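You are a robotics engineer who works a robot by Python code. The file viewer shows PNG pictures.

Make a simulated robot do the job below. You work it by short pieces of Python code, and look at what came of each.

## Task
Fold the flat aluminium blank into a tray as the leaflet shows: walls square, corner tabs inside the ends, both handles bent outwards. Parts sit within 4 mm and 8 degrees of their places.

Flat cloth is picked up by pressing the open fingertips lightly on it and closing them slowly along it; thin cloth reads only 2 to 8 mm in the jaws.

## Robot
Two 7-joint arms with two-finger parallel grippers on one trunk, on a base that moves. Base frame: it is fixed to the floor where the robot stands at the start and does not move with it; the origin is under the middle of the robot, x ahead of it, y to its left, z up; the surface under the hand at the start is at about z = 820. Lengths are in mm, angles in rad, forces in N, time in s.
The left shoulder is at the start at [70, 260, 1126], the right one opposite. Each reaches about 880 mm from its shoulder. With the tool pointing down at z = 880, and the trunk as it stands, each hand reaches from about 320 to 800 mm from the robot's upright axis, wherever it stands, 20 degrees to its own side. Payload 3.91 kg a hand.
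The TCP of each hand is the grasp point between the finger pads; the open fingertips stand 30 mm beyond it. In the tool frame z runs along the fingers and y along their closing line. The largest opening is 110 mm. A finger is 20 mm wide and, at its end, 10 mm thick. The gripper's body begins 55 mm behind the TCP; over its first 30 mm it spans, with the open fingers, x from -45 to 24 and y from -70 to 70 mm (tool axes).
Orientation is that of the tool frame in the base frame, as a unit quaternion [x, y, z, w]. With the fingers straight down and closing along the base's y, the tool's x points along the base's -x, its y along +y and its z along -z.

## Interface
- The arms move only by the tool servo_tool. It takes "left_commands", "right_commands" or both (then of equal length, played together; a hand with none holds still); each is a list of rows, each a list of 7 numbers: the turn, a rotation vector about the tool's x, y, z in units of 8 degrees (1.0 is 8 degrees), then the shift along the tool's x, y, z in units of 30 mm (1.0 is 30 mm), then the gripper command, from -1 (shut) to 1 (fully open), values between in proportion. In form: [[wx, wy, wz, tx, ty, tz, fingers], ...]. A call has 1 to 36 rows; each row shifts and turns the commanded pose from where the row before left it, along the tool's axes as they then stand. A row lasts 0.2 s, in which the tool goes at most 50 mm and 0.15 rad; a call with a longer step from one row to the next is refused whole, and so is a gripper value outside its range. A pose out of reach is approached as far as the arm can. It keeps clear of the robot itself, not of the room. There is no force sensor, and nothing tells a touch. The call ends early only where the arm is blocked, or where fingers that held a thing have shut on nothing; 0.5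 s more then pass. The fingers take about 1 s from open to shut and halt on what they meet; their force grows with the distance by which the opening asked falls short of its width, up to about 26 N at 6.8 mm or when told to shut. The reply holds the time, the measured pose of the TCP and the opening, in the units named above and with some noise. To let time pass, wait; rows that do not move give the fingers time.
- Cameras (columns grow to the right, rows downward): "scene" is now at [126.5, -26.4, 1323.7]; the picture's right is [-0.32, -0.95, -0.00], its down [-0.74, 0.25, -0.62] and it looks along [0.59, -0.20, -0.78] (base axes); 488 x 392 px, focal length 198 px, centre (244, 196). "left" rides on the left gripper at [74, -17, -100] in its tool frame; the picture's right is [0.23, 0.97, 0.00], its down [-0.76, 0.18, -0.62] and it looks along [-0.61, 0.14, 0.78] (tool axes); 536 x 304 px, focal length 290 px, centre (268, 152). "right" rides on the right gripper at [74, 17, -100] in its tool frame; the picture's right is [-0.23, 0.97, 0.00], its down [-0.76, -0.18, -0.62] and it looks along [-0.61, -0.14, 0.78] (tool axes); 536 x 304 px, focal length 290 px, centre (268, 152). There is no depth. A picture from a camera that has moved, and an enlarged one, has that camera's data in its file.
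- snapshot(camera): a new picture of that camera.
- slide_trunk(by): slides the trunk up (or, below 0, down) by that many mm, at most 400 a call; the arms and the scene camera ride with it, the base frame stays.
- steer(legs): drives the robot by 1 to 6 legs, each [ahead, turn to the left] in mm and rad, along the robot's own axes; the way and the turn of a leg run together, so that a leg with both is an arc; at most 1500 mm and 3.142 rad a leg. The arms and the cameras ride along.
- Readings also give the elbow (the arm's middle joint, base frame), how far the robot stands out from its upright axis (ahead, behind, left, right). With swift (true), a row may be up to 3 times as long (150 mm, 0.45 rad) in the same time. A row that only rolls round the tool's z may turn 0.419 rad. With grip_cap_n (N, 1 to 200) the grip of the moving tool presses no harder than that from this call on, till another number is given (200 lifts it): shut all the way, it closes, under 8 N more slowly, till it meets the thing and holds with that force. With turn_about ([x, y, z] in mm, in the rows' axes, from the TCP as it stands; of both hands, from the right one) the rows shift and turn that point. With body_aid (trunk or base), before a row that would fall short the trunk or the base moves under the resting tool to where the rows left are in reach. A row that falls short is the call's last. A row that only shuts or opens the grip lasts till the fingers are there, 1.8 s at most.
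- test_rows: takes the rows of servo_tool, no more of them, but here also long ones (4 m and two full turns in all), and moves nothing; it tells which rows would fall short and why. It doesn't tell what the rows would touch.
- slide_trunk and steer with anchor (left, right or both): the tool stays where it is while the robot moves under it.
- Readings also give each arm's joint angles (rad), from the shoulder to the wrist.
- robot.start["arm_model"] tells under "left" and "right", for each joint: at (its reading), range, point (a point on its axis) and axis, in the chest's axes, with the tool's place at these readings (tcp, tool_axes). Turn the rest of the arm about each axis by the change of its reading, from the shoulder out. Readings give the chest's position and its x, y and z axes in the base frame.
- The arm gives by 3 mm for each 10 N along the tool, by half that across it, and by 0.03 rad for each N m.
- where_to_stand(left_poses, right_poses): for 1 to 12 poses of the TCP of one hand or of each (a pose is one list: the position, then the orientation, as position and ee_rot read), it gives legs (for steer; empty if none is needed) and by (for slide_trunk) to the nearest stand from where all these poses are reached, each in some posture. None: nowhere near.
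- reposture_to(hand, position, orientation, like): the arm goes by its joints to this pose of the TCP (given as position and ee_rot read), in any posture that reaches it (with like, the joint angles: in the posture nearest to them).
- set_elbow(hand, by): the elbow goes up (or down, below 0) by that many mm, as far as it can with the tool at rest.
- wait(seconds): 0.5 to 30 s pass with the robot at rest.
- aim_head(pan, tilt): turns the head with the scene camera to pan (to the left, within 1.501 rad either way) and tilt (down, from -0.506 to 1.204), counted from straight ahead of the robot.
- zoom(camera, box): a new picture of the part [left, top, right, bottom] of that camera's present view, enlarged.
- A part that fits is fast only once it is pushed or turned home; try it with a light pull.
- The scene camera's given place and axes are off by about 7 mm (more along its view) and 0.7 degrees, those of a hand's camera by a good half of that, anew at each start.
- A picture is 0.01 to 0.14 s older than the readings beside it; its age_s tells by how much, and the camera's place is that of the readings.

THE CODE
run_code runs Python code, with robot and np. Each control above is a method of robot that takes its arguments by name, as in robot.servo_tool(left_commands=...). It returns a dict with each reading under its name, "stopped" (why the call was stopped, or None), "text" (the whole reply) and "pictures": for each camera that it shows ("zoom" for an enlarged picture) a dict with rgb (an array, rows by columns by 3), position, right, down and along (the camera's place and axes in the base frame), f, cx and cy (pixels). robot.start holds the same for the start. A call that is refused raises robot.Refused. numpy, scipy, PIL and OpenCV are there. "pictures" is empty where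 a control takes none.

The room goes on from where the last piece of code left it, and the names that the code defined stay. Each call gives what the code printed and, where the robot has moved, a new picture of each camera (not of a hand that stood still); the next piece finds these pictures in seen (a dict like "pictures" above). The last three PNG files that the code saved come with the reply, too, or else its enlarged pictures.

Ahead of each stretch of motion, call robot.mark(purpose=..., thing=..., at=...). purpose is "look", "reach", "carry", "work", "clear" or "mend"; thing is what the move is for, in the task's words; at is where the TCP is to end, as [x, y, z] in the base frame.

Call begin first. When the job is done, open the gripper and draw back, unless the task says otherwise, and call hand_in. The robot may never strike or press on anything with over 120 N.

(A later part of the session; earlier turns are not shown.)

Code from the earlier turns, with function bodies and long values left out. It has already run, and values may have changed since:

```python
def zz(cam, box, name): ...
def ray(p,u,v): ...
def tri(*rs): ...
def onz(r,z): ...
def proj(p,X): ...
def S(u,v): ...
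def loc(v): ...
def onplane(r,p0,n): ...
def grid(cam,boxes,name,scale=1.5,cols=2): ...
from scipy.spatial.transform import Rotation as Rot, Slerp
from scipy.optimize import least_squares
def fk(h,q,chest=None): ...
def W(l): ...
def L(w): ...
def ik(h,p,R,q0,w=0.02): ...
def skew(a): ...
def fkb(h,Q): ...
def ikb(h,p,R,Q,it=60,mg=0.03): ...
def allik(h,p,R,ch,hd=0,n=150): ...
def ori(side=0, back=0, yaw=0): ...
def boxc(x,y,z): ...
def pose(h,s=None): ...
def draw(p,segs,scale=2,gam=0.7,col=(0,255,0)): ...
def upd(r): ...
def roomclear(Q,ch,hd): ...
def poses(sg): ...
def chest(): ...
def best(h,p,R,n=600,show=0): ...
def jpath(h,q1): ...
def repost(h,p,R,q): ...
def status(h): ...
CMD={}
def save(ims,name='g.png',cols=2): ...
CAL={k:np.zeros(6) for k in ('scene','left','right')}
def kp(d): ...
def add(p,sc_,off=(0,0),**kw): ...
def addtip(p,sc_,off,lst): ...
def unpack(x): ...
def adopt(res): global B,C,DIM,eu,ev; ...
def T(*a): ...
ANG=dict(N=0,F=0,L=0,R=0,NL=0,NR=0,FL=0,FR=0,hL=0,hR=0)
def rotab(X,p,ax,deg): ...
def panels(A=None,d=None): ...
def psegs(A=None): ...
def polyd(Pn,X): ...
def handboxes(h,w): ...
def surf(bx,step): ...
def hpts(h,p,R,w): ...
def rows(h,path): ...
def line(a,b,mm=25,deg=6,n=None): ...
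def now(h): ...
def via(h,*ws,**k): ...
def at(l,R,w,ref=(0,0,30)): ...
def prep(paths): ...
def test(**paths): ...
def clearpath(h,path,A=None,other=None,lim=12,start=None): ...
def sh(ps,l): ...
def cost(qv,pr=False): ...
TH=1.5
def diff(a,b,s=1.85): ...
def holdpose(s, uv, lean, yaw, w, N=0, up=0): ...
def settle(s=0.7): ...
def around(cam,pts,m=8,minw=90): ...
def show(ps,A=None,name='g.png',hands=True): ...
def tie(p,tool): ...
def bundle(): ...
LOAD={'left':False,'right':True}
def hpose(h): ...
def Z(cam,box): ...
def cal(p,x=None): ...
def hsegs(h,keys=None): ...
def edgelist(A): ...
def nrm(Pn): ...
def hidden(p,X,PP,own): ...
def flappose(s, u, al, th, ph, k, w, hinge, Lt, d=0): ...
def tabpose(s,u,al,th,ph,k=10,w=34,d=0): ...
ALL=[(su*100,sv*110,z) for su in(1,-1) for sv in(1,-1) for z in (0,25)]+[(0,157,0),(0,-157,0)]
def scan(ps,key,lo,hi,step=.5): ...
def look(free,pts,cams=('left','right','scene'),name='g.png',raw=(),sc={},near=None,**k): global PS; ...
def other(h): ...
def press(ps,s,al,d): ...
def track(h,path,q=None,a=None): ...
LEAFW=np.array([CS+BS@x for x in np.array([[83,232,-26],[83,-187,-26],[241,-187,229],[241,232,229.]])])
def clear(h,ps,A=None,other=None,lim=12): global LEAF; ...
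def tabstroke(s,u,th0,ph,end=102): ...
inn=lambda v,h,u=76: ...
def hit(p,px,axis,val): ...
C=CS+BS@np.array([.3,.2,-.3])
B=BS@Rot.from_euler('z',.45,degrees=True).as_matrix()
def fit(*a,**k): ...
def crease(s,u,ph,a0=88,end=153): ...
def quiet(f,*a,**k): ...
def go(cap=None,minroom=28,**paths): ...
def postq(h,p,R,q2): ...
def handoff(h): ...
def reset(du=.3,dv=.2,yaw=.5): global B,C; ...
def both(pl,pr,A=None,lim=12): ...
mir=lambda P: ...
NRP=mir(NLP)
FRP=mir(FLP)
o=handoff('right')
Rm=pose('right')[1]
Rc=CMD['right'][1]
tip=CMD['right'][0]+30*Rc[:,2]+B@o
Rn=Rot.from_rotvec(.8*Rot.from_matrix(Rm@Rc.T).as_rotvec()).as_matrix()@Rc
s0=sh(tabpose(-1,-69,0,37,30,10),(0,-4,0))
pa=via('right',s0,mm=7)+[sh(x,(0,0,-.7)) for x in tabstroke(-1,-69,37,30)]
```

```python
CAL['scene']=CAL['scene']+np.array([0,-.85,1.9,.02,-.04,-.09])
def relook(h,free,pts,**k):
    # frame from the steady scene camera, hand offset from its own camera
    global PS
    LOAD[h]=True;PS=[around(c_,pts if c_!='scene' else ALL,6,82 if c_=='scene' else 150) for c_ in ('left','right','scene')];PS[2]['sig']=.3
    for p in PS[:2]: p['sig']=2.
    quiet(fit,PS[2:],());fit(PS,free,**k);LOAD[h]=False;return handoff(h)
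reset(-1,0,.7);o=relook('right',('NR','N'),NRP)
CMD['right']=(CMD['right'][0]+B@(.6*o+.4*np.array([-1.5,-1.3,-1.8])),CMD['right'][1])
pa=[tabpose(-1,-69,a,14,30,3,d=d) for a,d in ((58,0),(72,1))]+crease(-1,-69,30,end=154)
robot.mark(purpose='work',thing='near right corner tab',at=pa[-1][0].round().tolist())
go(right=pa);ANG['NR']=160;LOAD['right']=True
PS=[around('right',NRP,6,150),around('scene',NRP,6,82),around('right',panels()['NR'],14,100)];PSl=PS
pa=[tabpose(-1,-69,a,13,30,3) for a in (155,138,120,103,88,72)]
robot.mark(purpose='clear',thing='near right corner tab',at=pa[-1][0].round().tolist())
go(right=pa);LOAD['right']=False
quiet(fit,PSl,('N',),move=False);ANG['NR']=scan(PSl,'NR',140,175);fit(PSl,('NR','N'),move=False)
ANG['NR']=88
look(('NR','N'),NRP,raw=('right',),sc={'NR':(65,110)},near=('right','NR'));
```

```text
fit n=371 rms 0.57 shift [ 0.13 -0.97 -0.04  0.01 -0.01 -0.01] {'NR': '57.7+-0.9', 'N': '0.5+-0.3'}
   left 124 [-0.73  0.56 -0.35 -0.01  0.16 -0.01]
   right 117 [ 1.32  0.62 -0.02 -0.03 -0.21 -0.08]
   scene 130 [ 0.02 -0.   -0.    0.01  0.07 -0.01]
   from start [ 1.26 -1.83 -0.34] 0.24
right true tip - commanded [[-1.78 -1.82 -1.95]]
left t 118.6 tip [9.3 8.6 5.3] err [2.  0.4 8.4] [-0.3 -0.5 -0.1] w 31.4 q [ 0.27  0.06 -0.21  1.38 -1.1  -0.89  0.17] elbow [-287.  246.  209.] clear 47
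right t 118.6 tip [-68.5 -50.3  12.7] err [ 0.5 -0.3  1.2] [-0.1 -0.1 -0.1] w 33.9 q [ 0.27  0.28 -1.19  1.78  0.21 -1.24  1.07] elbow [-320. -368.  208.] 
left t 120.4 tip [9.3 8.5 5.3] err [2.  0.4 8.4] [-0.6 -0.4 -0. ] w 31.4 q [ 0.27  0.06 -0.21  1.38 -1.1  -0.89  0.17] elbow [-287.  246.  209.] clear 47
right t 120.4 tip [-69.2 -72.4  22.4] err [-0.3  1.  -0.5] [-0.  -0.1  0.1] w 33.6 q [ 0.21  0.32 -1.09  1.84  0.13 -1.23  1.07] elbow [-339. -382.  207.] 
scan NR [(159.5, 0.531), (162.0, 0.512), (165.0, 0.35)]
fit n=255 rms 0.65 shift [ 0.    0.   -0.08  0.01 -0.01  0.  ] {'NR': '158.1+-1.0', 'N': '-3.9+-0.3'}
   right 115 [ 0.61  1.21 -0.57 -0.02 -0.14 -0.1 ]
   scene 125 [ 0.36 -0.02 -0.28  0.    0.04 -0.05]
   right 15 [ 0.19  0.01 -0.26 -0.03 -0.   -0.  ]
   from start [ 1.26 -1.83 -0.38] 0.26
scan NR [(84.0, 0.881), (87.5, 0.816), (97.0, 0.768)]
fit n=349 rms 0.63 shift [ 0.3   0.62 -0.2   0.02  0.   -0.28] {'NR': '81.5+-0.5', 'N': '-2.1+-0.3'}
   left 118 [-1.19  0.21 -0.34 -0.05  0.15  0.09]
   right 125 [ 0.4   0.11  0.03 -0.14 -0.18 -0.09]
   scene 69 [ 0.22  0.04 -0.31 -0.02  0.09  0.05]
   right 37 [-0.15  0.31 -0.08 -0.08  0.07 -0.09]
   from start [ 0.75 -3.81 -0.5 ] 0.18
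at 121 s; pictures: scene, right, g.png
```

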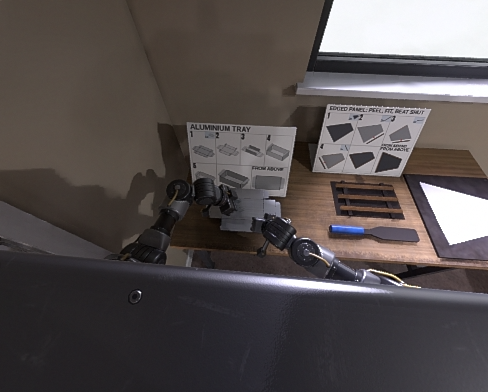

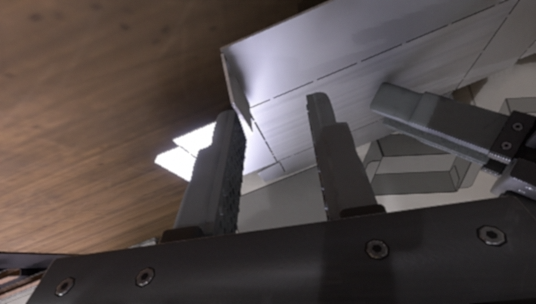

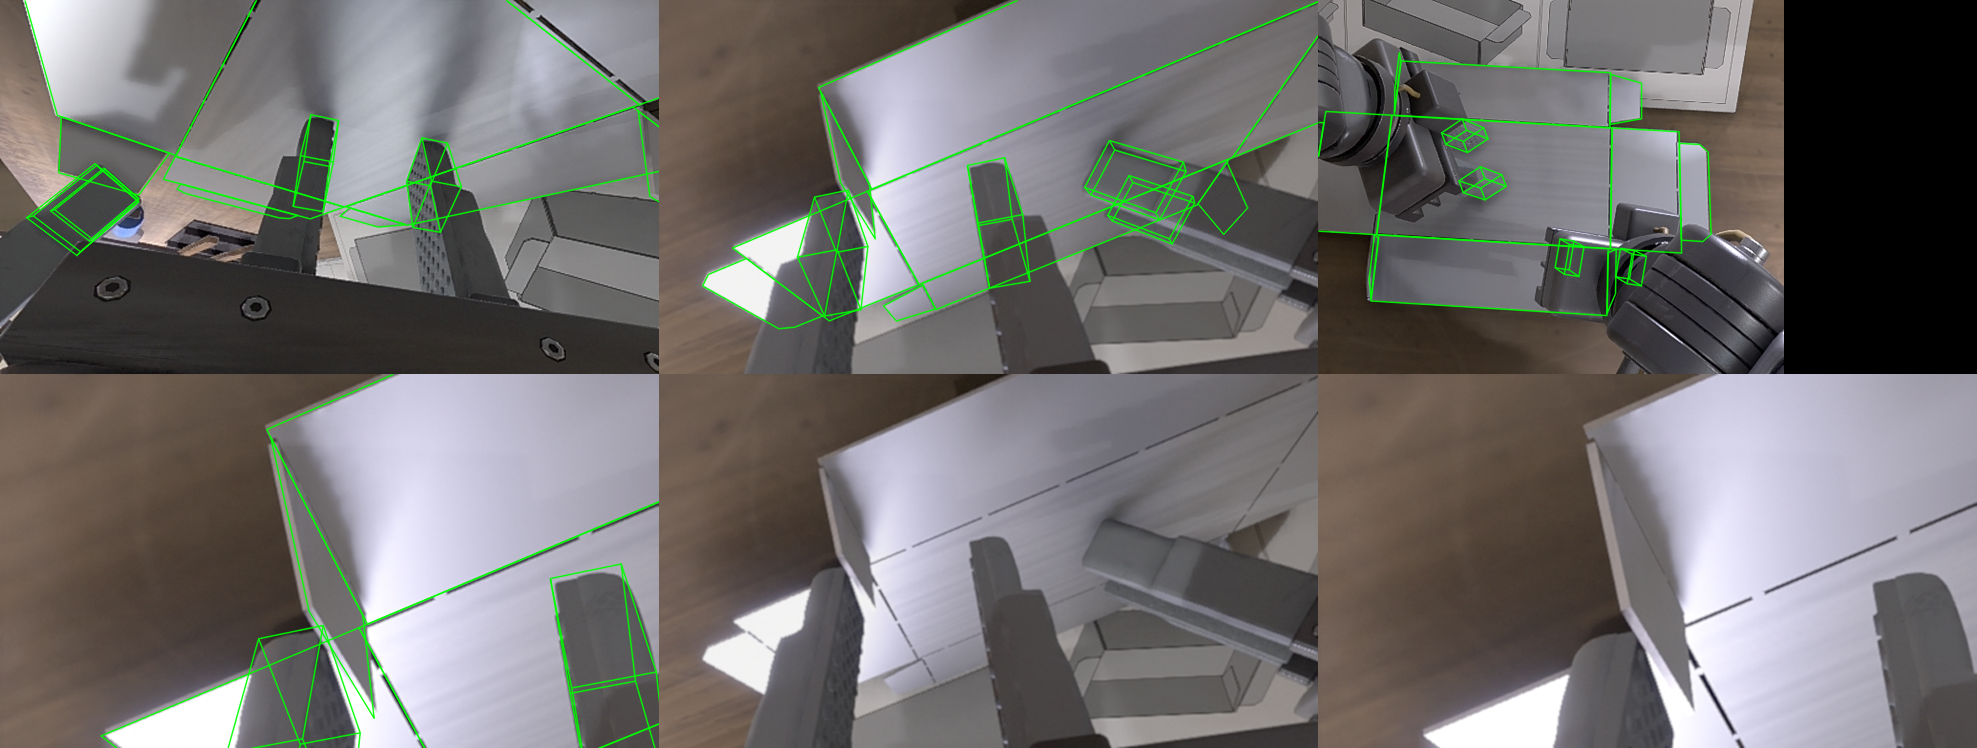

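```python
reset(1,-2.2,.25)
pa=crease(-1,-69,30,end=156)
robot.mark(purpose='work',thing='near right corner tab',at=pa[-1][0].round().tolist())
go(right=pa);upd(robot.wait(seconds=3));ANG['NR']=160;LOAD['right']=True
PSl=[around('right',NRP,6,150),around('scene',NRP,6,82),around('right',panels()['NR'],14,100)]
pa=[tabpose(-1,-69,a,13,30,3) for a in (155,138,120,103,88,72)];pa+=[sh(pa[-1],(4,-5,12))]
robot.mark(purpose='clear',thing='near right corner tab',at=pa[-1][0].round().tolist())
go(right=pa);LOAD['right']=False
quiet(fit,PSl,('N',),move=False);ANG['NR']=scan(PSl,'NR',140,175);fit(PSl,('NR','N'),move=False)
ANG['NR']=90;o=relook('right',('NR','N'),NRP);LOAD['right']=True
look(('NR','N'),NRP,raw=('right',),sc={'NR':(70,110)},near=('right','NR'),move=False);LOAD['right']=False
```

```text
left t 122.7 tip [9.6 8.8 5.3] err [2.  0.3 8.4] [-0.6 -0.4 -0. ] w 31.4 q [ 0.27  0.06 -0.21  1.38 -1.1  -0.89  0.17] elbow [-287.  247.  209.] clear 47
right t 122.7 tip [-68.3 -50.    9.9] err [ 0.5  0.  -1.1] [-0.2 -0.3 -0.1] w 33.5 q [ 0.27  0.28 -1.2   1.77  0.23 -1.23  1.06] elbow [-319. -365.  210.] 
left t 127.6 tip [9.7 8.6 5.3] err [2.1 0.1 8.4] [-0.6 -0.4 -0. ] w 31.4 q [ 0.27  0.06 -0.21  1.38 -1.1  -0.89  0.17] elbow [-287.  247.  209.] clear 47
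right t 127.6 tip [-66.6 -75.5  35.5] err [-1.7  2.9  0.6] [-0.1 -0.1  0.2] w 33.6 q [ 0.19  0.32 -1.03  1.89  0.09 -1.26  1.05] elbow [-343. -380.  206.] 
scan NR [(163.0, 0.562), (160.5, 0.506), (172.0, 0.298)]
fit n=257 rms 0.63 shift [-0.   -0.   -0.15  0.02 -0.01  0.01] {'NR': '164.8+-0.8', 'N': '-4.2+-0.3'}
   right 114 [ 1.27  1.61 -1.19 -0.06 -0.21 -0.12]
   scene 127 [ 0.47  0.07 -0.18 -0.    0.04 -0.06]
   right 16 [ 0.87  1.35  0.14 -0.07  0.01  0.02]
   from start [ 1.   -2.2  -0.45] 0.25
fit n=371 rms 0.69 shift [-0.86 -0.86 -0.04 -0.    0.01  0.06] {'NR': '89.3+-0.7', 'N': '-2.7+-0.4'}
   left 129 [-0.23  0.67 -0.66  0.05  0.2   0.07]
   right 123 [ 0.33  0.6   0.08 -0.12 -0.18 -0.01]
   scene 119 [ 0.01 -0.   -0.01  0.02  0.03 -0.02]
   from start [ 1.54 -1.57 -0.34] 0.23
right true tip - commanded [[-1.24  2.42  1.3 ]]
scan NR [(87.5, 0.868), (90.0, 0.855), (84.0, 0.722)]
fit n=403 rms 0.68 shift [-0.    0.   -0.05 -0.01  0.01 -0.  ] {'NR': '89.5+-0.5', 'N': '-3.0+-0.4'}
   left 130 [-0.23  0.68 -0.67  0.07  0.19  0.07]
   right 123 [ 0.47  0.4  -0.03 -0.16 -0.21 -0.01]
   scene 118 [ 0.24  0.01 -0.15  0.03  0.01 -0.02]
   right 32 [-0.51  0.21  0.67  0.05  0.05  0.  ]
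   from start [ 1.54 -1.56 -0.35] 0.21
at 128 s; pictures: scene, right, g.png
```

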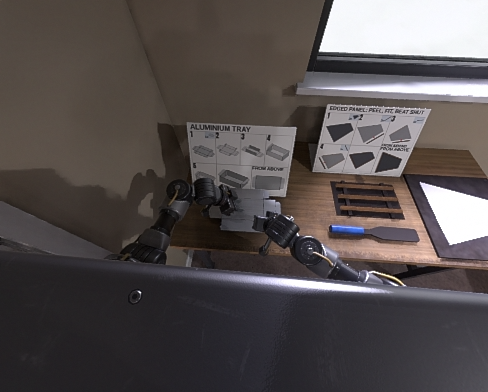

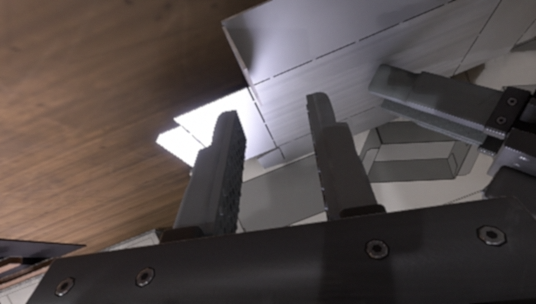

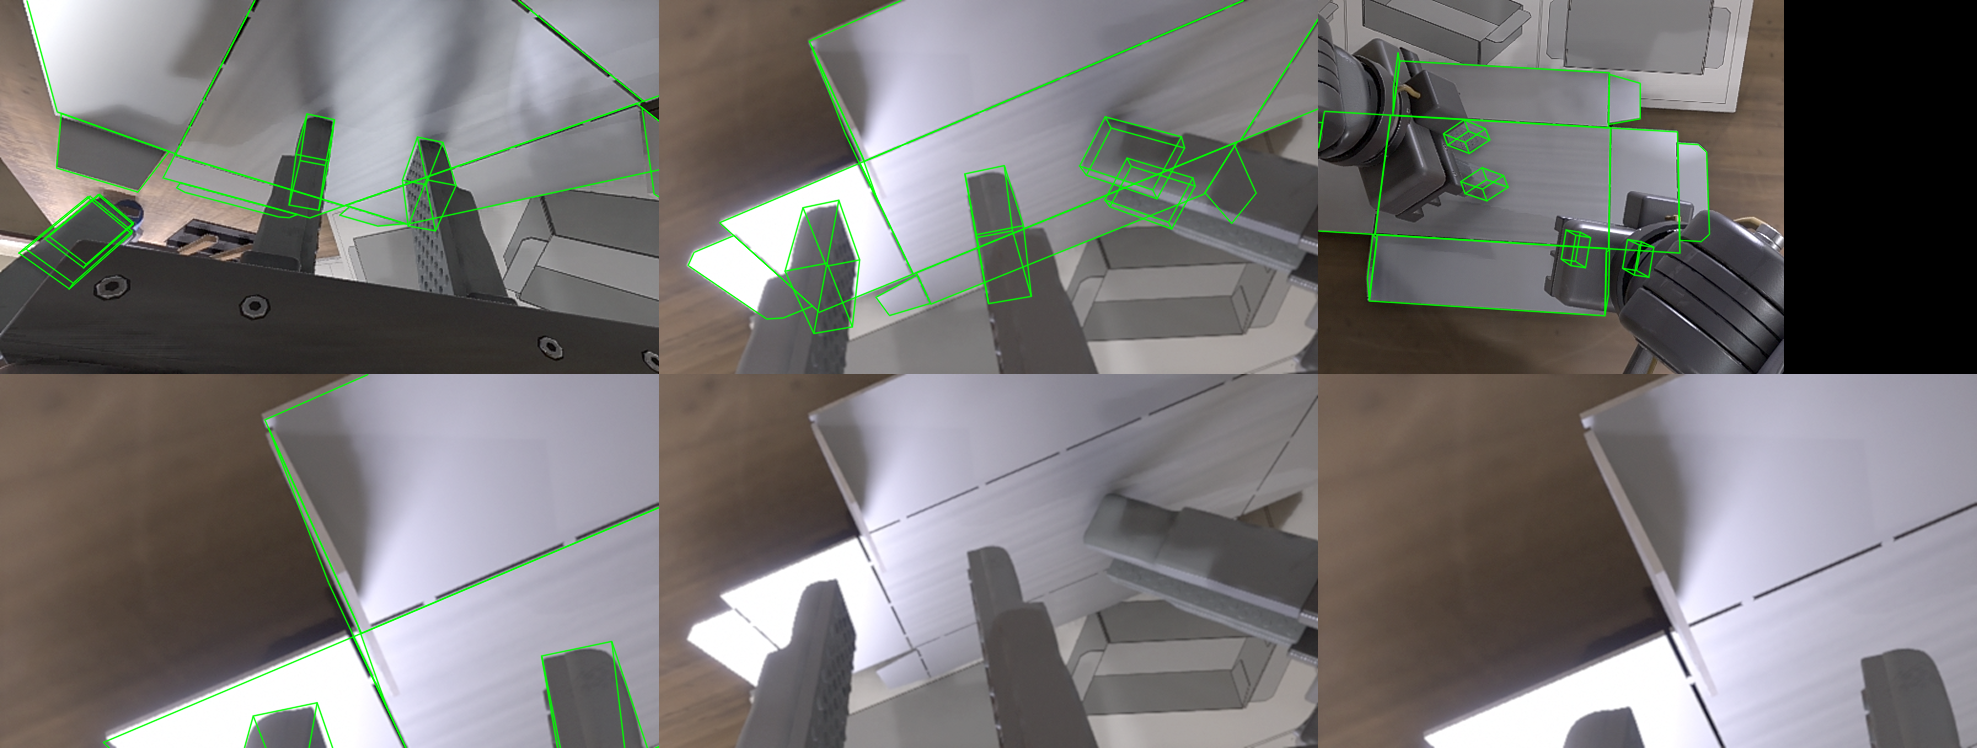

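```python
def byclick(p,key,part,pts,sc_=1.23,off=(1318,374),lo=-20,hi=175):
    # pts: {corner index: pixel}; a free picture shift takes up small pose errors when a root corner is given
    p=cal(p);uv=(np.array(list(pts.values()),float)-off)/sc_;best_=[]
    for a in np.arange(lo,hi,.25):
        X=panels({key:a})[part][list(pts)];e=proj(p,C+X@B.T)-uv
        best_.append((np.sum((e-e.mean(0))**2)+.3*np.sum(e.mean(0)**2),a,e.mean(0)))
    b=min(best_,key=lambda x:x[0]);print(key,b);return b[1]
ANG['NR']=byclick(PS[3],'NR','NR',{3:(1590,435),2:(1657,575),1:(1712,695)})
CMD['right']=(CMD['right'][0]+B@(.6*o),CMD['right'][1])
pre=sh(tabpose(-1,76,0,36,27,9),(0,-7,0));a=now('right')
pa=via('right',sh(a,(12,-3,6)),sh(pre,(-12,-6,30)),sh(pre,(-2,-4,10)),mm=24,deg=5)
print(clearpath('right',pa,other=other('right')));print(clear('right',tabpose(-1,76,0,36,27,9)));track('right',pa);
```

```text
NR (np.float64(90.20574256776302), np.float64(93.75), array([-0.02,  0.76]))
{'tip-1:FR': 2.7, 'tip-1:R': 8.2, 'tip-1:leaf': 10.7, 'fin-1:R': 9.4}
{'tip+1:F': 7.5, 'tip-1:FR': -0.3, 'tip-1:R': 4.6, 'tip-1:leaf': 3.7, 'tip-1:table': 10.7, 'fin-1:FR': 11.1, 'fin-1:R': 3.0}
end q [ 0.27  0.07 -0.2   1.32 -0.78 -0.72  1.13] elbow [-302. -308.  208.] room
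at 128 s; pictures: none, as the robot has not moved
```

```python
pre=sh(tabpose(-1,76,0,36,25,8),(0,-7,0));a=now('right')
pa=via('right',sh(a,(12,-3,6)),sh(pre,(-12,-8,30)),sh(pre,(-1,-6,9)),mm=24,deg=5)
robot.mark(purpose='reach',thing='far right corner tab',at=pre[0].round().tolist())
go(right=pa);o=relook('right',('NR','N'),FRP)
hs=hsegs('left',['tip'])+hsegs('right',['tip']);save([draw(cal(p),psegs()+[(LEAFW[0],LEAFW[1]),(LEAFW[1],LEAFW[2])],1.23) for p in PS],cols=3)
```

```text
left t 130.2 tip [9.3 8.  5.3] err [2.1 0.1 8.4] [-0.4 -0.5  0.2] w 31.4 q [ 0.27  0.06 -0.21  1.38 -1.1  -0.89  0.17] elbow [-288.  246.  209.] clear 47
right t 130.2 tip [ 77.1 -99.7   8.8] err [ 2.2  1.4 -2.2] [0.1 0.1 0.1] w 33.6 q [ 0.29  0.05 -0.15  1.27 -0.84 -0.74  1.12] elbow [-290. -303.  215.] 
fit n=354 rms 0.62 shift [ 1.22 -0.21  0.   -0.01 -0.01 -0.1 ] {'NR': '93.8+-0.8', 'N': '-2.9+-0.6'}
   left 145 [ 0.14  0.7  -1.3   0.04  0.05 -0.  ]
   right 70 [-0.77  0.22 -2.13  0.04  0.1   0.03]
   scene 139 [ 0.   -0.02  0.06  0.04  0.03  0.08]
   from start [ 1.64 -1.63 -0.3 ] 0.05
right true tip - commanded [[ 0.16  0.7  -1.51]]
at 130 s; pictures: scene, right, g.png
```

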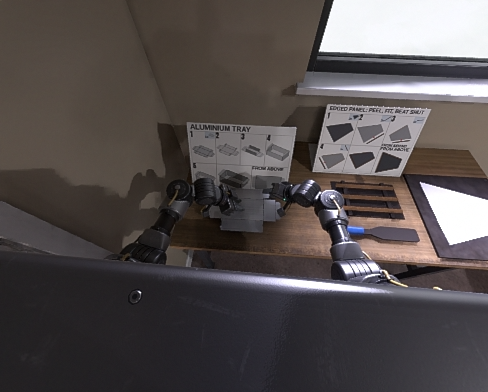

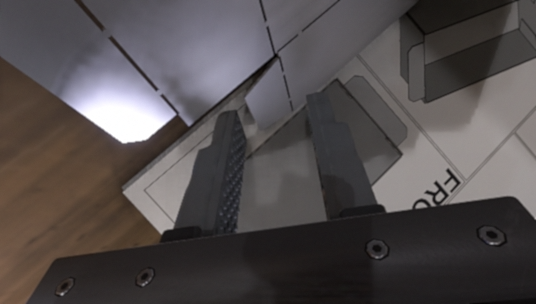

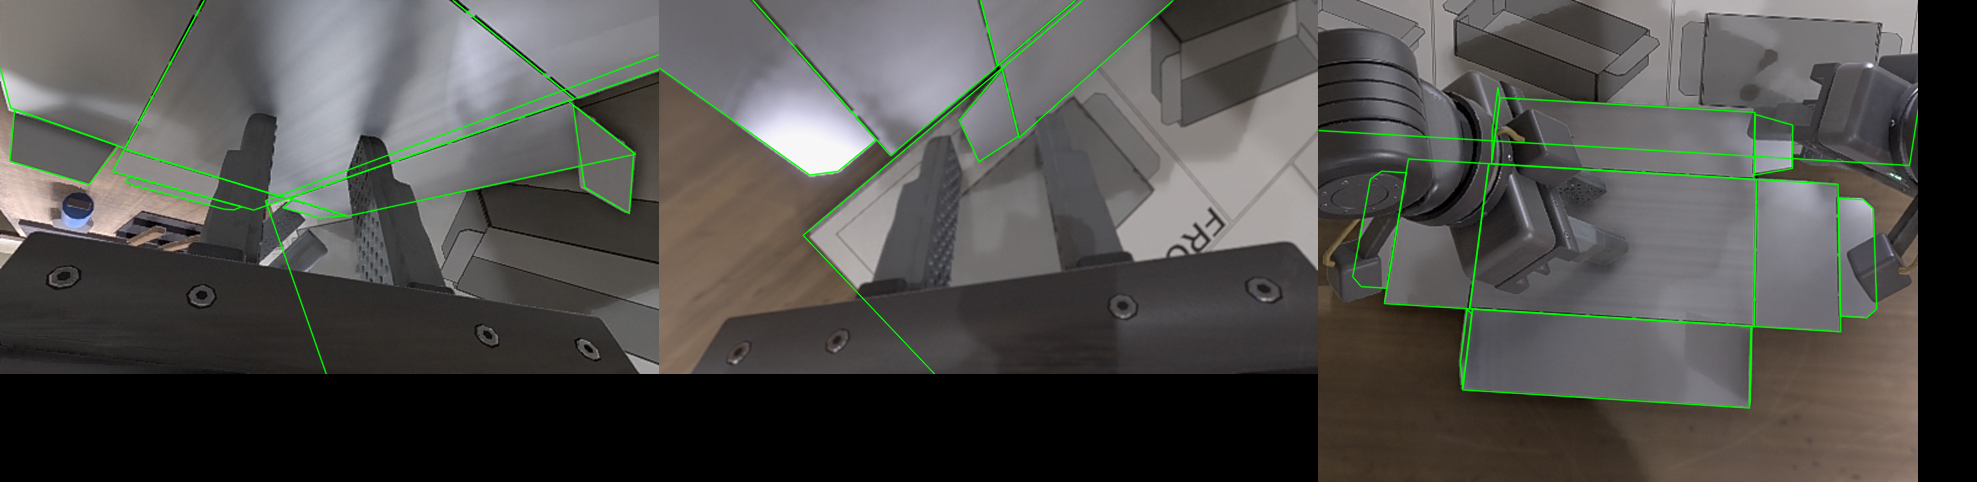

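```python
CMD['right']=(CMD['right'][0]+B@(.7*o),CMD['right'][1])
pa=[sh(tabpose(-1,76,0,36,25,9),(0,-5,0))]+tabstroke(-1,76,36,25)[:7]+crease(-1,75,25,end=152)
robot.mark(purpose='work',thing='far right corner tab',at=pa[-1][0].round().tolist())
go(right=pa);upd(robot.wait(seconds=3));ANG['FR']=160;LOAD['right']=True
PSl=[around('right',FRP,6,150),around('scene',ALL,6,82),around('right',panels()['FR'],14,100)]
pa=[tabpose(-1,75,a,13,25,3) for a in (155,138,120,103,88,70)]
robot.mark(purpose='clear',thing='far right corner tab',at=pa[-1][0].round().tolist())
go(right=pa);LOAD['right']=False
quiet(fit,PSl,('F',),move=False);ANG['FR']=scan(PSl,'FR',140,175);fit(PSl,('FR','F'),move=False)
ANG['FR']=90;o=relook('right',('F',),FRP);LOAD['right']=True
look(('FR','F'),FRP,raw=('right',),sc={'FR':(70,110)},near=('right','FR'),move=False);LOAD['right']=False
```

```text
left t 133.4 tip [9.2 8.  5.3] err [2.1 0.  8.4] [-0.4 -0.5  0.2] w 31.4 q [ 0.27  0.06 -0.21  1.38 -1.1  -0.89  0.17] elbow [-289.  245.  209.] clear 48
right t 133.4 tip [ 74.7 -49.9  12.3] err [-0.3 -0.7  0.5] [ 0.2 -0.2  0.1] w 33.4 q [ 0.39  0.02 -0.64  1.33 -0.35 -1.13  1.04] elbow [-261. -279.  227.] 
left t 138.0 tip [7.7 7.9 6.3] err [ 0.7 -0.1  9.4] [-0.4 -0.5  0.2] w 31.4 q [ 0.27  0.06 -0.21  1.38 -1.1  -0.89  0.17] elbow [-289.  245.  209.] clear 48
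right t 138.0 tip [ 75.3 -75.   24.3] err [ 0.2 -0.8  1.7] [-0.1 -0.2  0.1] w 33.4 q [ 0.36  0.04 -0.54  1.4  -0.44 -1.16  1.04] elbow [-268. -292.  220.] 
scan FR [(160.5, 0.548), (163.0, 0.548), (161.5, 0.531)]
fit n=193 rms 0.45 shift [-0.   -0.   -0.1   0.01  0.    0.02] {'FR': '163.2+-0.7', 'F': '0.0+-0.4'}
   right 62 [ 0.58  0.86  0.   -0.04 -0.05  0.09]
   scene 110 [-0.34 -0.14 -0.45  0.02  0.05  0.09]
   right 21 [ 0.79  0.94 -0.45 -0.05  0.03 -0.01]
   from start [ 1.64 -1.64 -0.4 ] 0.09
fit n=306 rms 0.57 shift [-0.25  0.26 -0.04 -0.01 -0.   -0.09] {'F': '0.2+-0.3'}
   left 121 [ 1.09  0.11 -0.11  0.02  0.11 -0.06]
   right 64 [-1.24 -0.07  0.28  0.    0.06  0.15]
   scene 121 [-0.01 -0.01 -0.05  0.02  0.06  0.03]
   from start [ 1.59 -2.19 -0.34] 0.17
right true tip - commanded [[ 0.31 -1.76  1.24]]
scan FR [(90.0, 0.668), (93.5, 0.664), (96.0, 0.594)]
fit n=339 rms 0.55 shift [ 0.   -0.01 -0.06  0.   -0.01  0.02] {'FR': '93.2+-0.5', 'F': '0.2+-0.3'}
   left 120 [ 0.99  0.07  0.18  0.02  0.1  -0.04]
   right 67 [ 0.48  0.05 -1.06  0.02 -0.13  0.04]
   scene 120 [-0.06 -0.21 -0.46  0.01  0.06  0.02]
   right 32 [ 0.35 -0.13 -0.79 -0.05 -0.04  0.09]
   from start [ 1.59 -2.19 -0.36] 0.19
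at 139 s; pictures: scene, right, g.png
```

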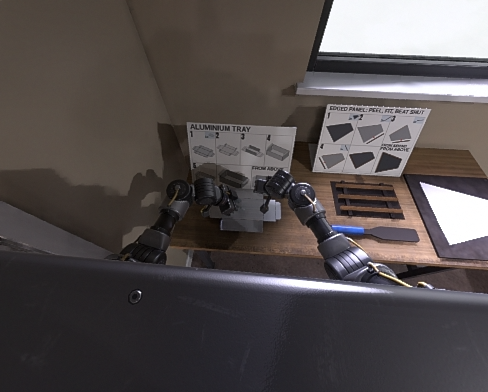

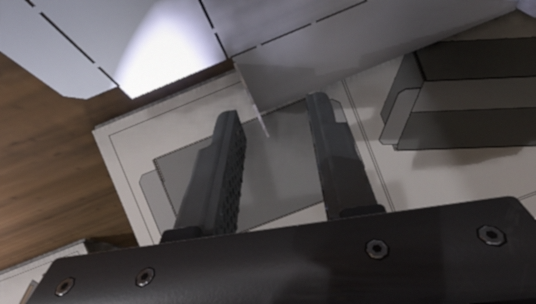

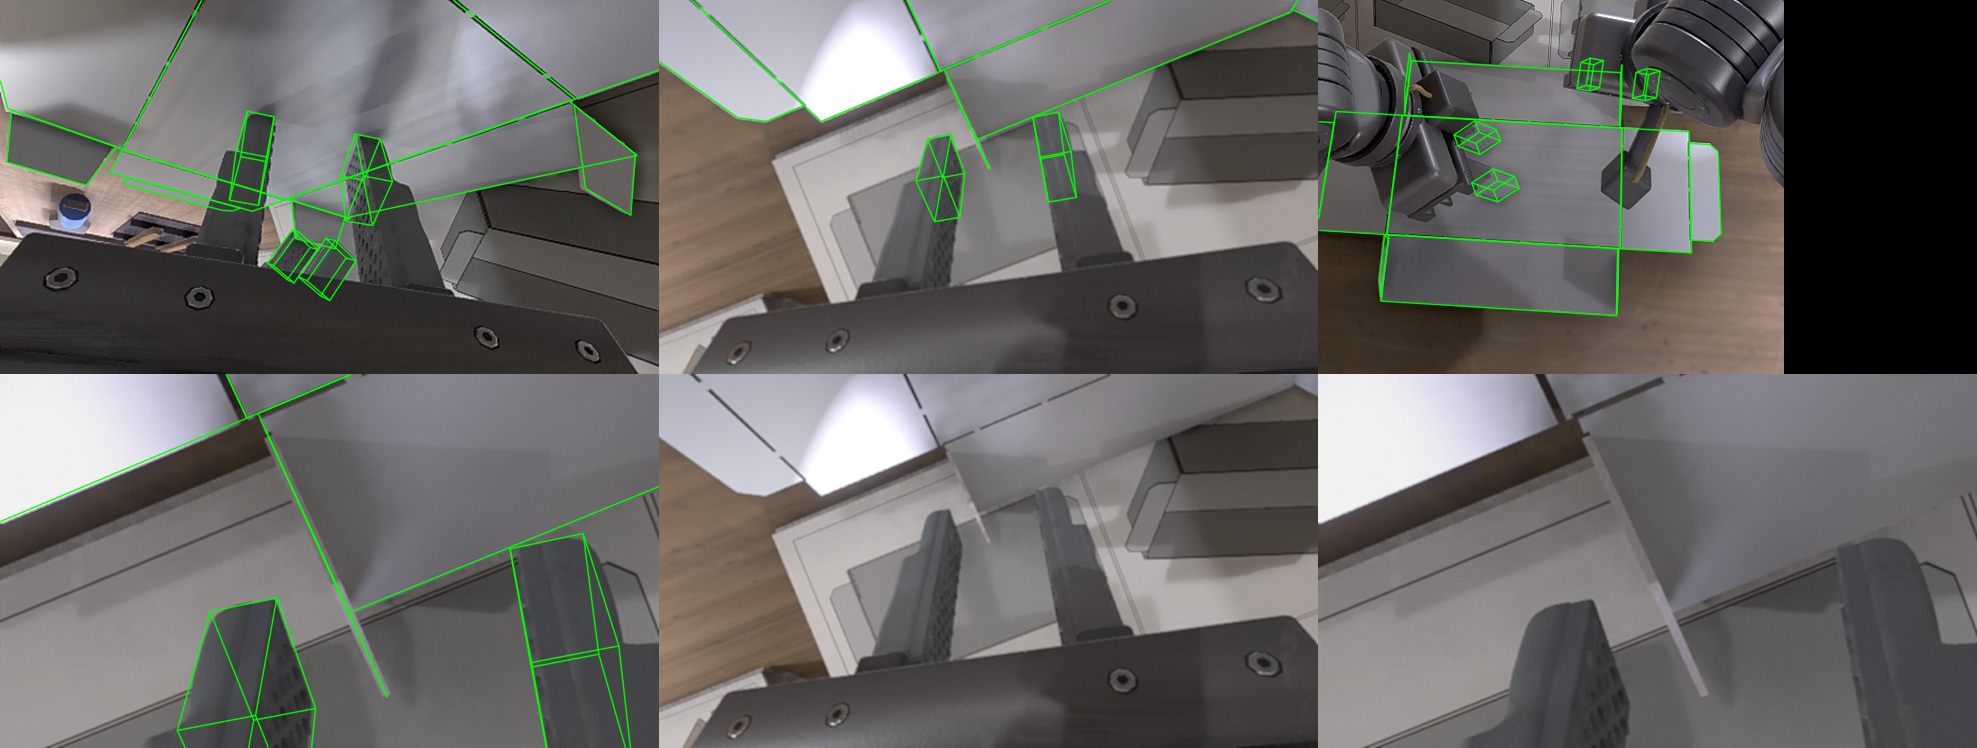

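```python
def tabgrip(al,ph,w,r=27,n=17.5,dv=0,th=0):
    a=np.radians(al);return at((DIM[0]+r*np.cos(a)-n*np.sin(a),-DIM[3]+dv,-TH/2+r*np.sin(a)+n*np.cos(a)),ori(-th,ph),w,(0,0,22))
CMD['right']=(CMD['right'][0]+B@(.6*o),CMD['right'][1])
pa0=via('right',tabgrip(0,12,14),mm=6,deg=4.5)
print(clearpath('right',pa0,other=other('right')));q=track('right',pa0)[-1]
seq=[(a,12+33*a/70) for a in range(7,71,7)]
for a,ph in seq[1::2]+[(100,45)]: print(a,clear('right',tabgrip(a,ph,1.5),{'F':a},other('right')))
track('right',[tabgrip(a,ph,0) for a,ph in seq],q,pa0[-1]);test(right=pa0+[tabgrip(a,ph,0) for a,ph in seq]);
```

```text
{'tip-1:FR': 6.7, 'tip+1:FR': 4.9, 'tip+1:F': 6.8, 'tip-1:F': 9.5, 'fin+1:FR': 11.5}
end q [ 0.51 -0.08 -0.5   1.12 -0.52 -1.4   0.99] elbow [-222. -246.  250.] room 
14 {'tip+1:F': 8.0, 'tip+1:FR': -0.7, 'fin+1:FR': 11.8, 'tip-1:F': 8.0, 'tip-1:FR': 0.5, 'fin-1:FR': 11.9}
28 {'tip+1:F': 8.3, 'tip+1:FR': -0.7, 'tip-1:F': 8.3, 'tip-1:FR': 0.5, 'body:other': 39}
42 {'tip+1:F': 7.1, 'tip+1:FR': -0.7, 'fin+1:FR': 10.6, 'tip-1:F': 7.1, 'tip-1:FR': 0.4, 'fin-1:FR': 10.7, 'body:other': 33}
56 {'tip+1:F': 6.1, 'tip+1:FR': -0.7, 'fin+1:FR': 8.8, 'tip-1:F': 6.1, 'tip-1:FR': 0.4, 'fin-1:FR': 9.0, 'body:other': 32}
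70 {'tip+1:F': 5.3, 'tip+1:FR': -0.7, 'fin+1:FR': 7.1, 'tip-1:F': 5.3, 'tip-1:FR': 0.3, 'fin-1:FR': 7.4, 'body:other': 29}
100 {'tip+1:base': 10.1, 'tip+1:F': 4.0, 'tip+1:FR': -0.7, 'tip+1:R': 10.3, 'fin+1:FR': 3.6, 'tip-1:base': 10.1, 'tip-1:F': 4.0, 'tip-1:FR': 0.3, 'tip-1:R': 10.1, 'fin-1:FR': 4.0, 'body:other': 27}
end q [ 0.69  0.27 -1.65  1.52  0.34 -1.22  1.31] elbow [-196. -361.  276.] room 
15 rows: every row is in reach
at 139 s; pictures: scene
```

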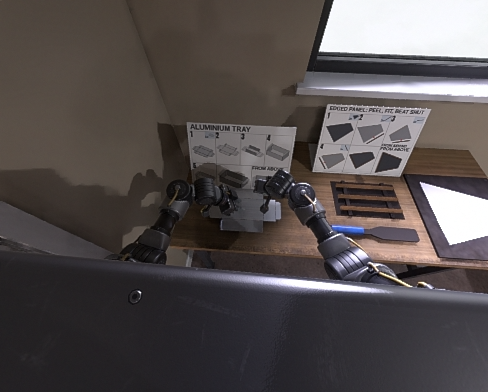

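```python
pa0=via('right',tabgrip(0,12,14,dv=.4),mm=6,deg=4.5)+[tabgrip(0,12,0,dv=.4)]
robot.mark(purpose='reach',thing='far wall, by its right corner tab',at=pa0[-1][0].round().tolist())
go(right=pa0,cap=18);LOAD['right']=True
pa=[tabgrip(a,12+33*a/70,0,dv=.4) for a in (4,11,19,27,35,43,51,58)]
robot.mark(purpose='work',thing='far wall',at=pa[-1][0].round().tolist())
go(right=pa);ANG['F']=55;ANG['FR']=90
FW=[(50,-135,0),(50,85,0),(80,85,45),(80,-85,45),(-50,-85,0),(-100,-85,20),(0,-157,0)]
look(('F','FR'),FW,raw=('right','left','scene'),sc={'F':(20,70)},move=True);handoff('right')
```

```text
left t 140.8 tip [7.8 8.3 6.3] err [ 0.7 -0.2  9.4] [-0.4 -0.5  0.2] w 31.4 q [ 0.27  0.06 -0.21  1.38 -1.1  -0.89  0.17] elbow [-288.  246.  209.] clear 47
right t 140.8 tip [ 79.  -83.5   8.5] err [ 0.5 -1.3 -0.5] [-0.3 -0.1  0. ] w 0.5 q [ 0.51 -0.07 -0.51  1.12 -0.51 -1.4   0.99] elbow [-222. -248.  249.] 
left t 142.9 tip [6.9 6.4 7.1] err [ 0.  -2.1 10.2] [-0.6 -0.2 -0.3] w 31.1 q [ 0.26  0.05 -0.21  1.38 -1.11 -0.89  0.17] elbow [-289.  245.  208.] clear 49
right t 142.9 tip [ 59.3 -88.9  22.2] err [ 4.8 -6.3 -3.2] [-0.1 -0.5 -1.5] w 0.5 q [ 0.61  0.26 -1.4   1.49  0.12 -1.23  1.29] elbow [-212. -358.  261.] 
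scan F [(52.5, 0.524), (27.0, 0.409), (41.5, 0.408)]
fit n=112 rms 0.80 shift [-0.3  -0.27  0.05 -0.01 -0.01 -0.01] {'F': '52.8+-0.8', 'FR': '80.3+-1.9'}
   left 58 [ 0.36 -0.31 -0.07  0.16 -0.    0.05]
   right 33 [-0.64 -0.97 -0.15  0.11  0.02 -0.08]
   scene 21 [-0.11 -0.26  0.11  0.05 -0.01  0.  ]
   from start [ 2.96 -3.72 -0.25] -0.54
right true tip - commanded [[ 4.58 -7.13 -4.33]]
at 143 s; pictures: scene, right, g.png
```

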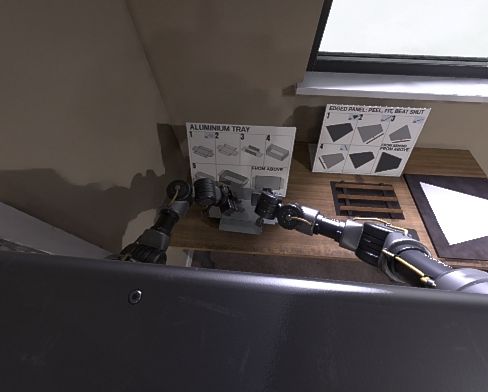

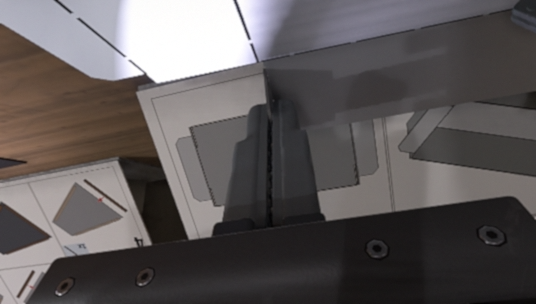

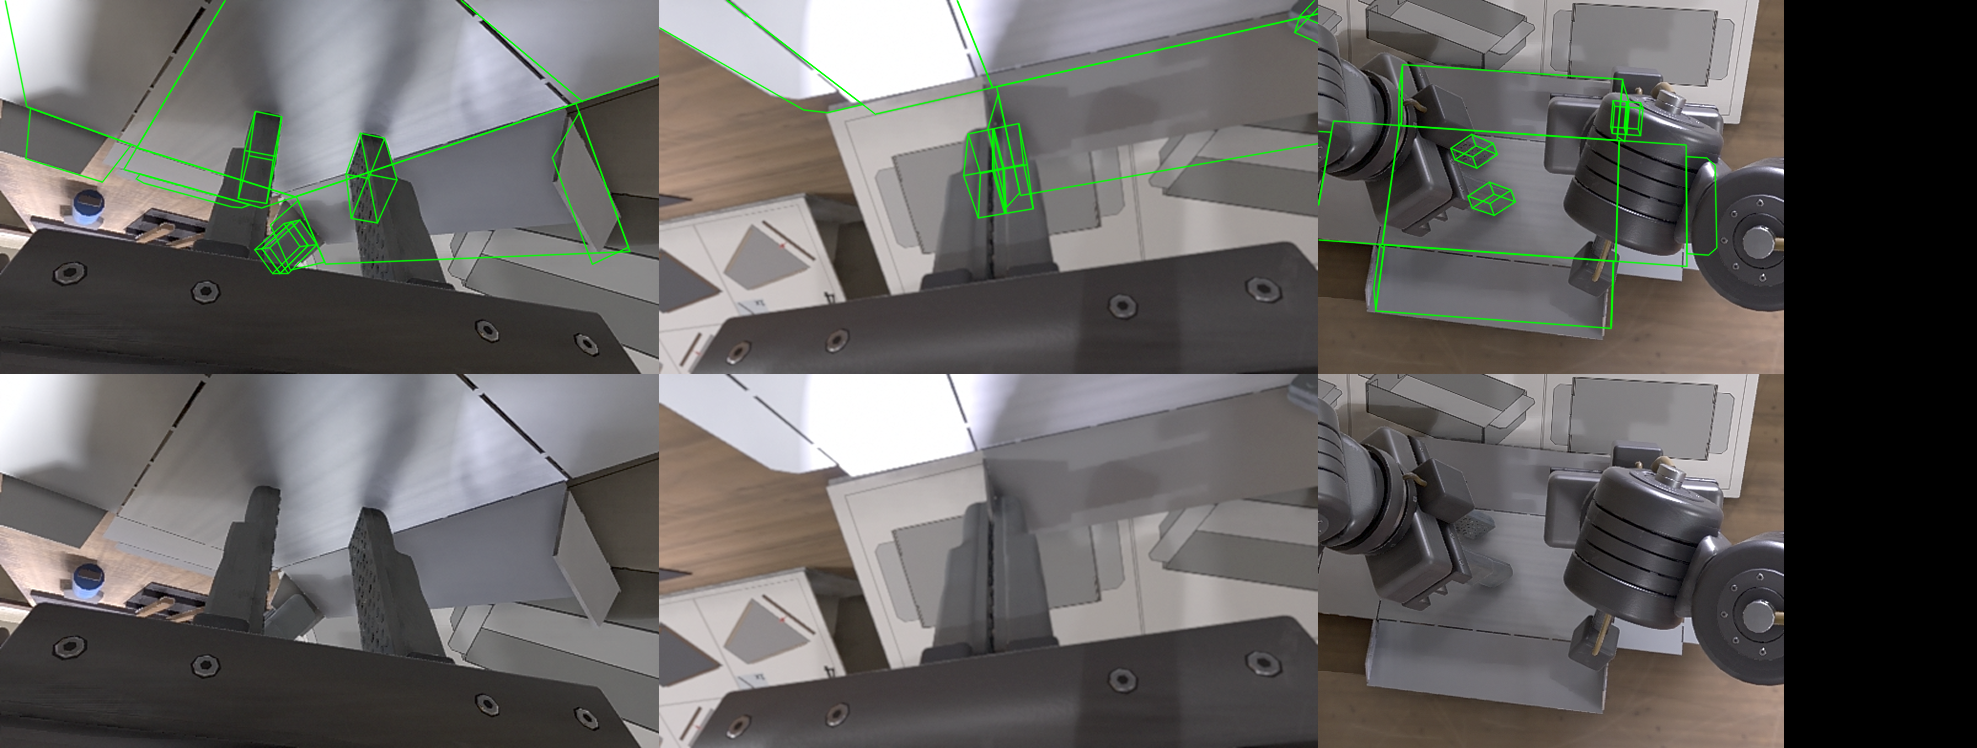

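```python
def clickfit(obs,free=(),tilt=False):
    # obs: (picture, part, corner, pixel)
    global C,B
    def f(x):
        PP=panels(dict(zip(free,x[6:])));Rm=Rot.from_rotvec(np.radians(x[3:6])).as_matrix()
        return np.r_[np.concatenate([proj(cal(p,CAL[p['cam']]),W(Rm@PP[k][i]+x[:3]))-uv for p,k,i,uv in obs])/2,x[2:5]/(3 if tilt else .05)]
    s=least_squares(f,np.r_[np.zeros(6),[ANG[k] for k in free]],loss='soft_l1');x=s.x;print('click',x,np.abs(s.fun).max())
    C=C+B@np.r_[x[:2],0];B=B@Rot.from_euler('z',x[5],degrees=True).as_matrix();ANG.update(dict(zip(free,x[6:])))
def px(i,x,y): return (np.array([x-659*i,y%374]))/(1.23 if i<2 else .955)
clickfit([(PS[2],'N',2,px(2,1602,712)),(PS[2],'N',1,px(2,1369,682)),(PS[2],'R',2,px(2,1682,654)),(PS[1],'base',3,px(1,979,452)),(PS[1],'R',1,px(1,850,477)),(PS[0],'base',0,px(0,568,482)),(PS[0],'F',1,px(0,620,592)),(PS[0],'FL',2,px(0,598,625)),(PS[0],'base',2,px(0,114,513))],('F',),True)
ANG['FR']=90
look(('F','FR'),FW,raw=('right','left','scene'),tilt=1,dz=1);handoff('right');handoff('left')
```

```text
click [-4.86 -0.78  1.   -0.17 -0.19 -3.33 29.02] 1.818947275402195
fit n=218 rms 0.71 shift [-0.22 -0.16  0.17  0.03 -0.01  0.56] {'F': '30.3+-0.6', 'FR': '90.6+-1.2'}
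   left 123 [ 0.51 -0.58  0.6   0.01  0.07  0.06]
   right 52 [ 0.23  0.4  -1.31  0.03 -0.01 -0.03]
   scene 43 [ 0.28 -0.35  0.53  0.05  0.06  0.01]
   from start [-2.13 -4.6  -0.13] -3.31
right true tip - commanded [[ 4.24 -6.26 -2.45]]
left true tip - commanded [[ 0.9  -2.26  9.51]]
at 143 s; pictures: g.png
```

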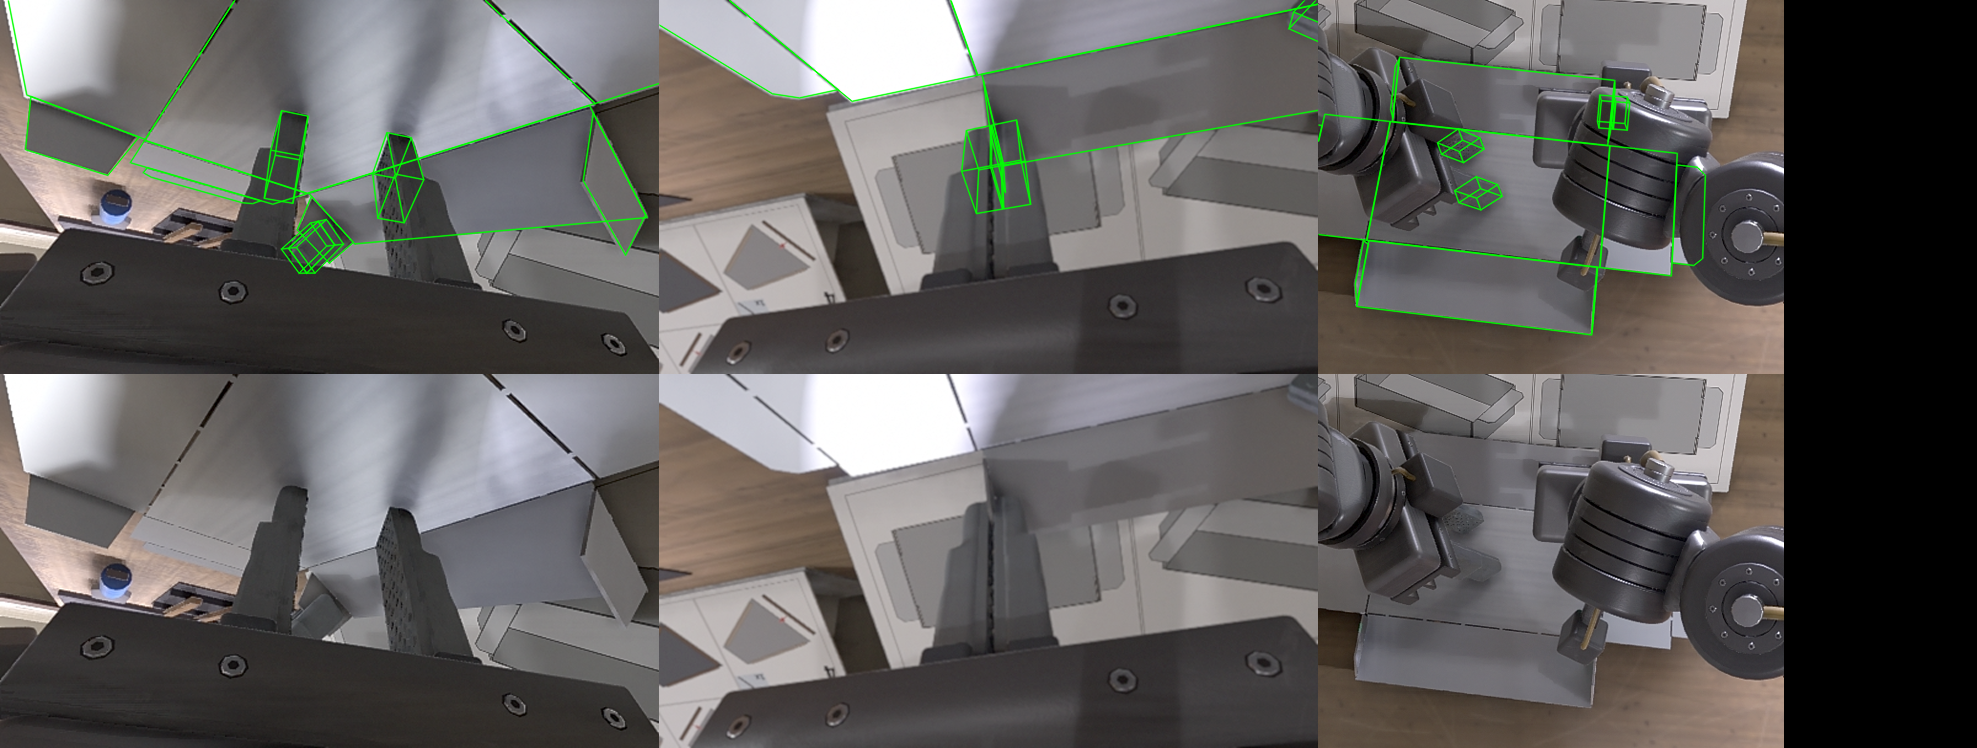

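```python
def wallpose(su,v,al,th,ph,k,w,d=0):
    # right hand, leaning to the right by ph, closing along u; outer pad on the long wall (su=+1 far, -1 near)
    a=np.radians(al);t=np.radians(th);e=np.array([np.sin(t),np.cos(t)]);c_=9.5*np.sin(np.radians(ph));Lt=DIM[2]-DIM[0]
    pt=lambda r:np.array([DIM[0],-TH/2])+r*np.array([np.cos(a),np.sin(a)])+TH/2*np.array([np.sin(a),-np.cos(a)])
    F=pt(Lt)-k*e if al<=90-th else pt(Lt-k-c_)+c_*e
    F=F+d*np.array([-np.sin(a),np.cos(a)])
    R=B@Rot.from_euler('y',su*th,degrees=True).as_matrix()@B.T@ori(0,ph,90)
    return at((su*F[0],v,F[1]),R,w,(0,-su*w/2,30))
a=now('right');a=(a[0]+B@np.array([3,-5,-1.5]),a[1],24)
s0=sh(wallpose(1,-40,30,0,33,7,60),(4,0,0));up=sh(s0,(-2,-3,22))
pa=[a]+line(a,sh(a,(-16,-4,24)),n=2)+line(sh(a,(-16,-4,24)),sh(up,(-10,-10,10)),deg=7)+[up]
print(clearpath('right',pa[1:],other=other('right'),start=a));print(clear('right',s0,other=other('right')))
st_=[wallpose(1,-40,x,0,33,6,60) for x in (40,55,70,85,100,110)]
for x,ps in zip((40,55,70,85,100,110),st_): print(x,clear('right',ps,{'F':x},other('right')),{k:v for k,v in clear('left',other('right'),{'F':x}).items() if 'base' not in k})
track('right',pa+[s0]);track('right',pa+[s0]+st_);test(right=pa+[s0]+st_);
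```

```text
{'tip+1:FR': 10.2, 'tip-1:FR': 1.1, 'body:other': 36, 'tip-1:F': 8.3}
{'tip+1:base': 11.0, 'tip+1:other': 39, 'tip-1:F': 3.7, 'tip-1:leaf': 2.4, 'fin-1:F': 10.4, 'fin-1:leaf': 11.3}
40 {'tip+1:other': 37, 'tip-1:F': -0.3, 'fin-1:F': 10.7} {}
55 {'tip+1:other': 38, 'tip-1:F': -0.1, 'fin-1:F': 10.9} {}
70 {'tip+1:other': 38, 'tip-1:F': -0.0, 'fin-1:F': 11.1} {}
85 {'tip+1:other': 38, 'tip-1:F': -0.0, 'fin-1:F': 11.2} {}
100 {'tip+1:other': 37, 'tip-1:F': -0.0, 'fin-1:F': 11.9} {'tip+1:F': 10.3, 'fin+1:F': 8.9}
110 {'tip+1:other': 37, 'tip-1:F': -0.1} {'tip+1:F': 6.3, 'fin+1:F': 1.6}
end q [ 0.9   0.2  -1.26  0.94 -0.95 -0.1   0.48] elbow [-105. -342.  339.] room 
end q [ 0.82  0.32 -1.22  1.34 -0.99 -0.28  0.67] elbow [-128. -390.  321.] room 
24 rows: every row is in reach
at 143 s; pictures: scene
```

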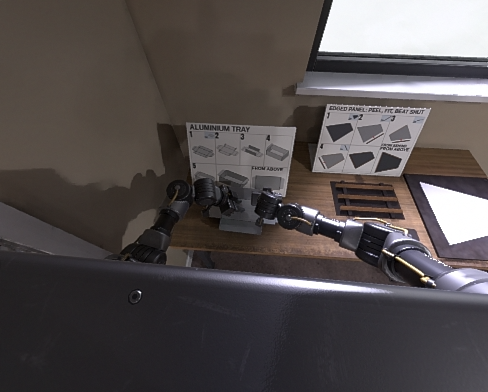

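```python
s0=sh(wallpose(1,-48,30,0,30,5,56),(2.5,0,0));up=sh(s0,(0,0,17))
pa=[a]+line(a,sh(a,(-16,-6,24)),n=2)+line(sh(a,(-16,-6,24)),sh(up,(-10,-10,18)),deg=7)+[up]
robot.mark(purpose='reach',thing='far wall, behind its edge',at=up[0].round().tolist())
go(right=pa,cap=200);o=relook('right',('F','FR'),FW)
hs=hsegs('left',['tip'])+hsegs('right',['tip']);save([draw(cal(p),psegs()+[(LEAFW[0],LEAFW[1]),(LEAFW[1],LEAFW[2])],1.23) for p in PS],cols=3)
```

```text
left t 147.8 tip [10.3  9.6  7.1] err [ 0.2 -1.8 10.1] [-0.8 -0.5 -0.2] w 31.4 q [ 0.26  0.05 -0.21  1.38 -1.1  -0.88  0.17] elbow [-300.  229.  208.] clear 56
right t 147.8 tip [ 67.1 -45.1  34.1] err [-0.4  2.9 -1.3] [-0.1  0.   0.2] w 56.8 q [ 0.91  0.21 -1.2   1.01 -1.04 -0.2   0.51] elbow [-100. -343.  343.] 
fit n=329 rms 0.63 shift [ 0.04  0.98 -0.01 -0.01  0.01 -0.22] {'F': '16.2+-0.6', 'FR': '91.9+-1.6'}
   left 111 [-0.55 -1.16  0.12  0.03  0.06  0.09]
   right 74 [-2.09 -0.39 -0.37 -0.11  0.1  -0.09]
   scene 144 [-0.03 -0.   -0.05 -0.02  0.03  0.13]
   from start [-3.44 -3.7  -0.31] -3.52
right true tip - commanded [[ 1.23  2.2  -1.48]]
at 148 s; pictures: scene, right, g.png
```

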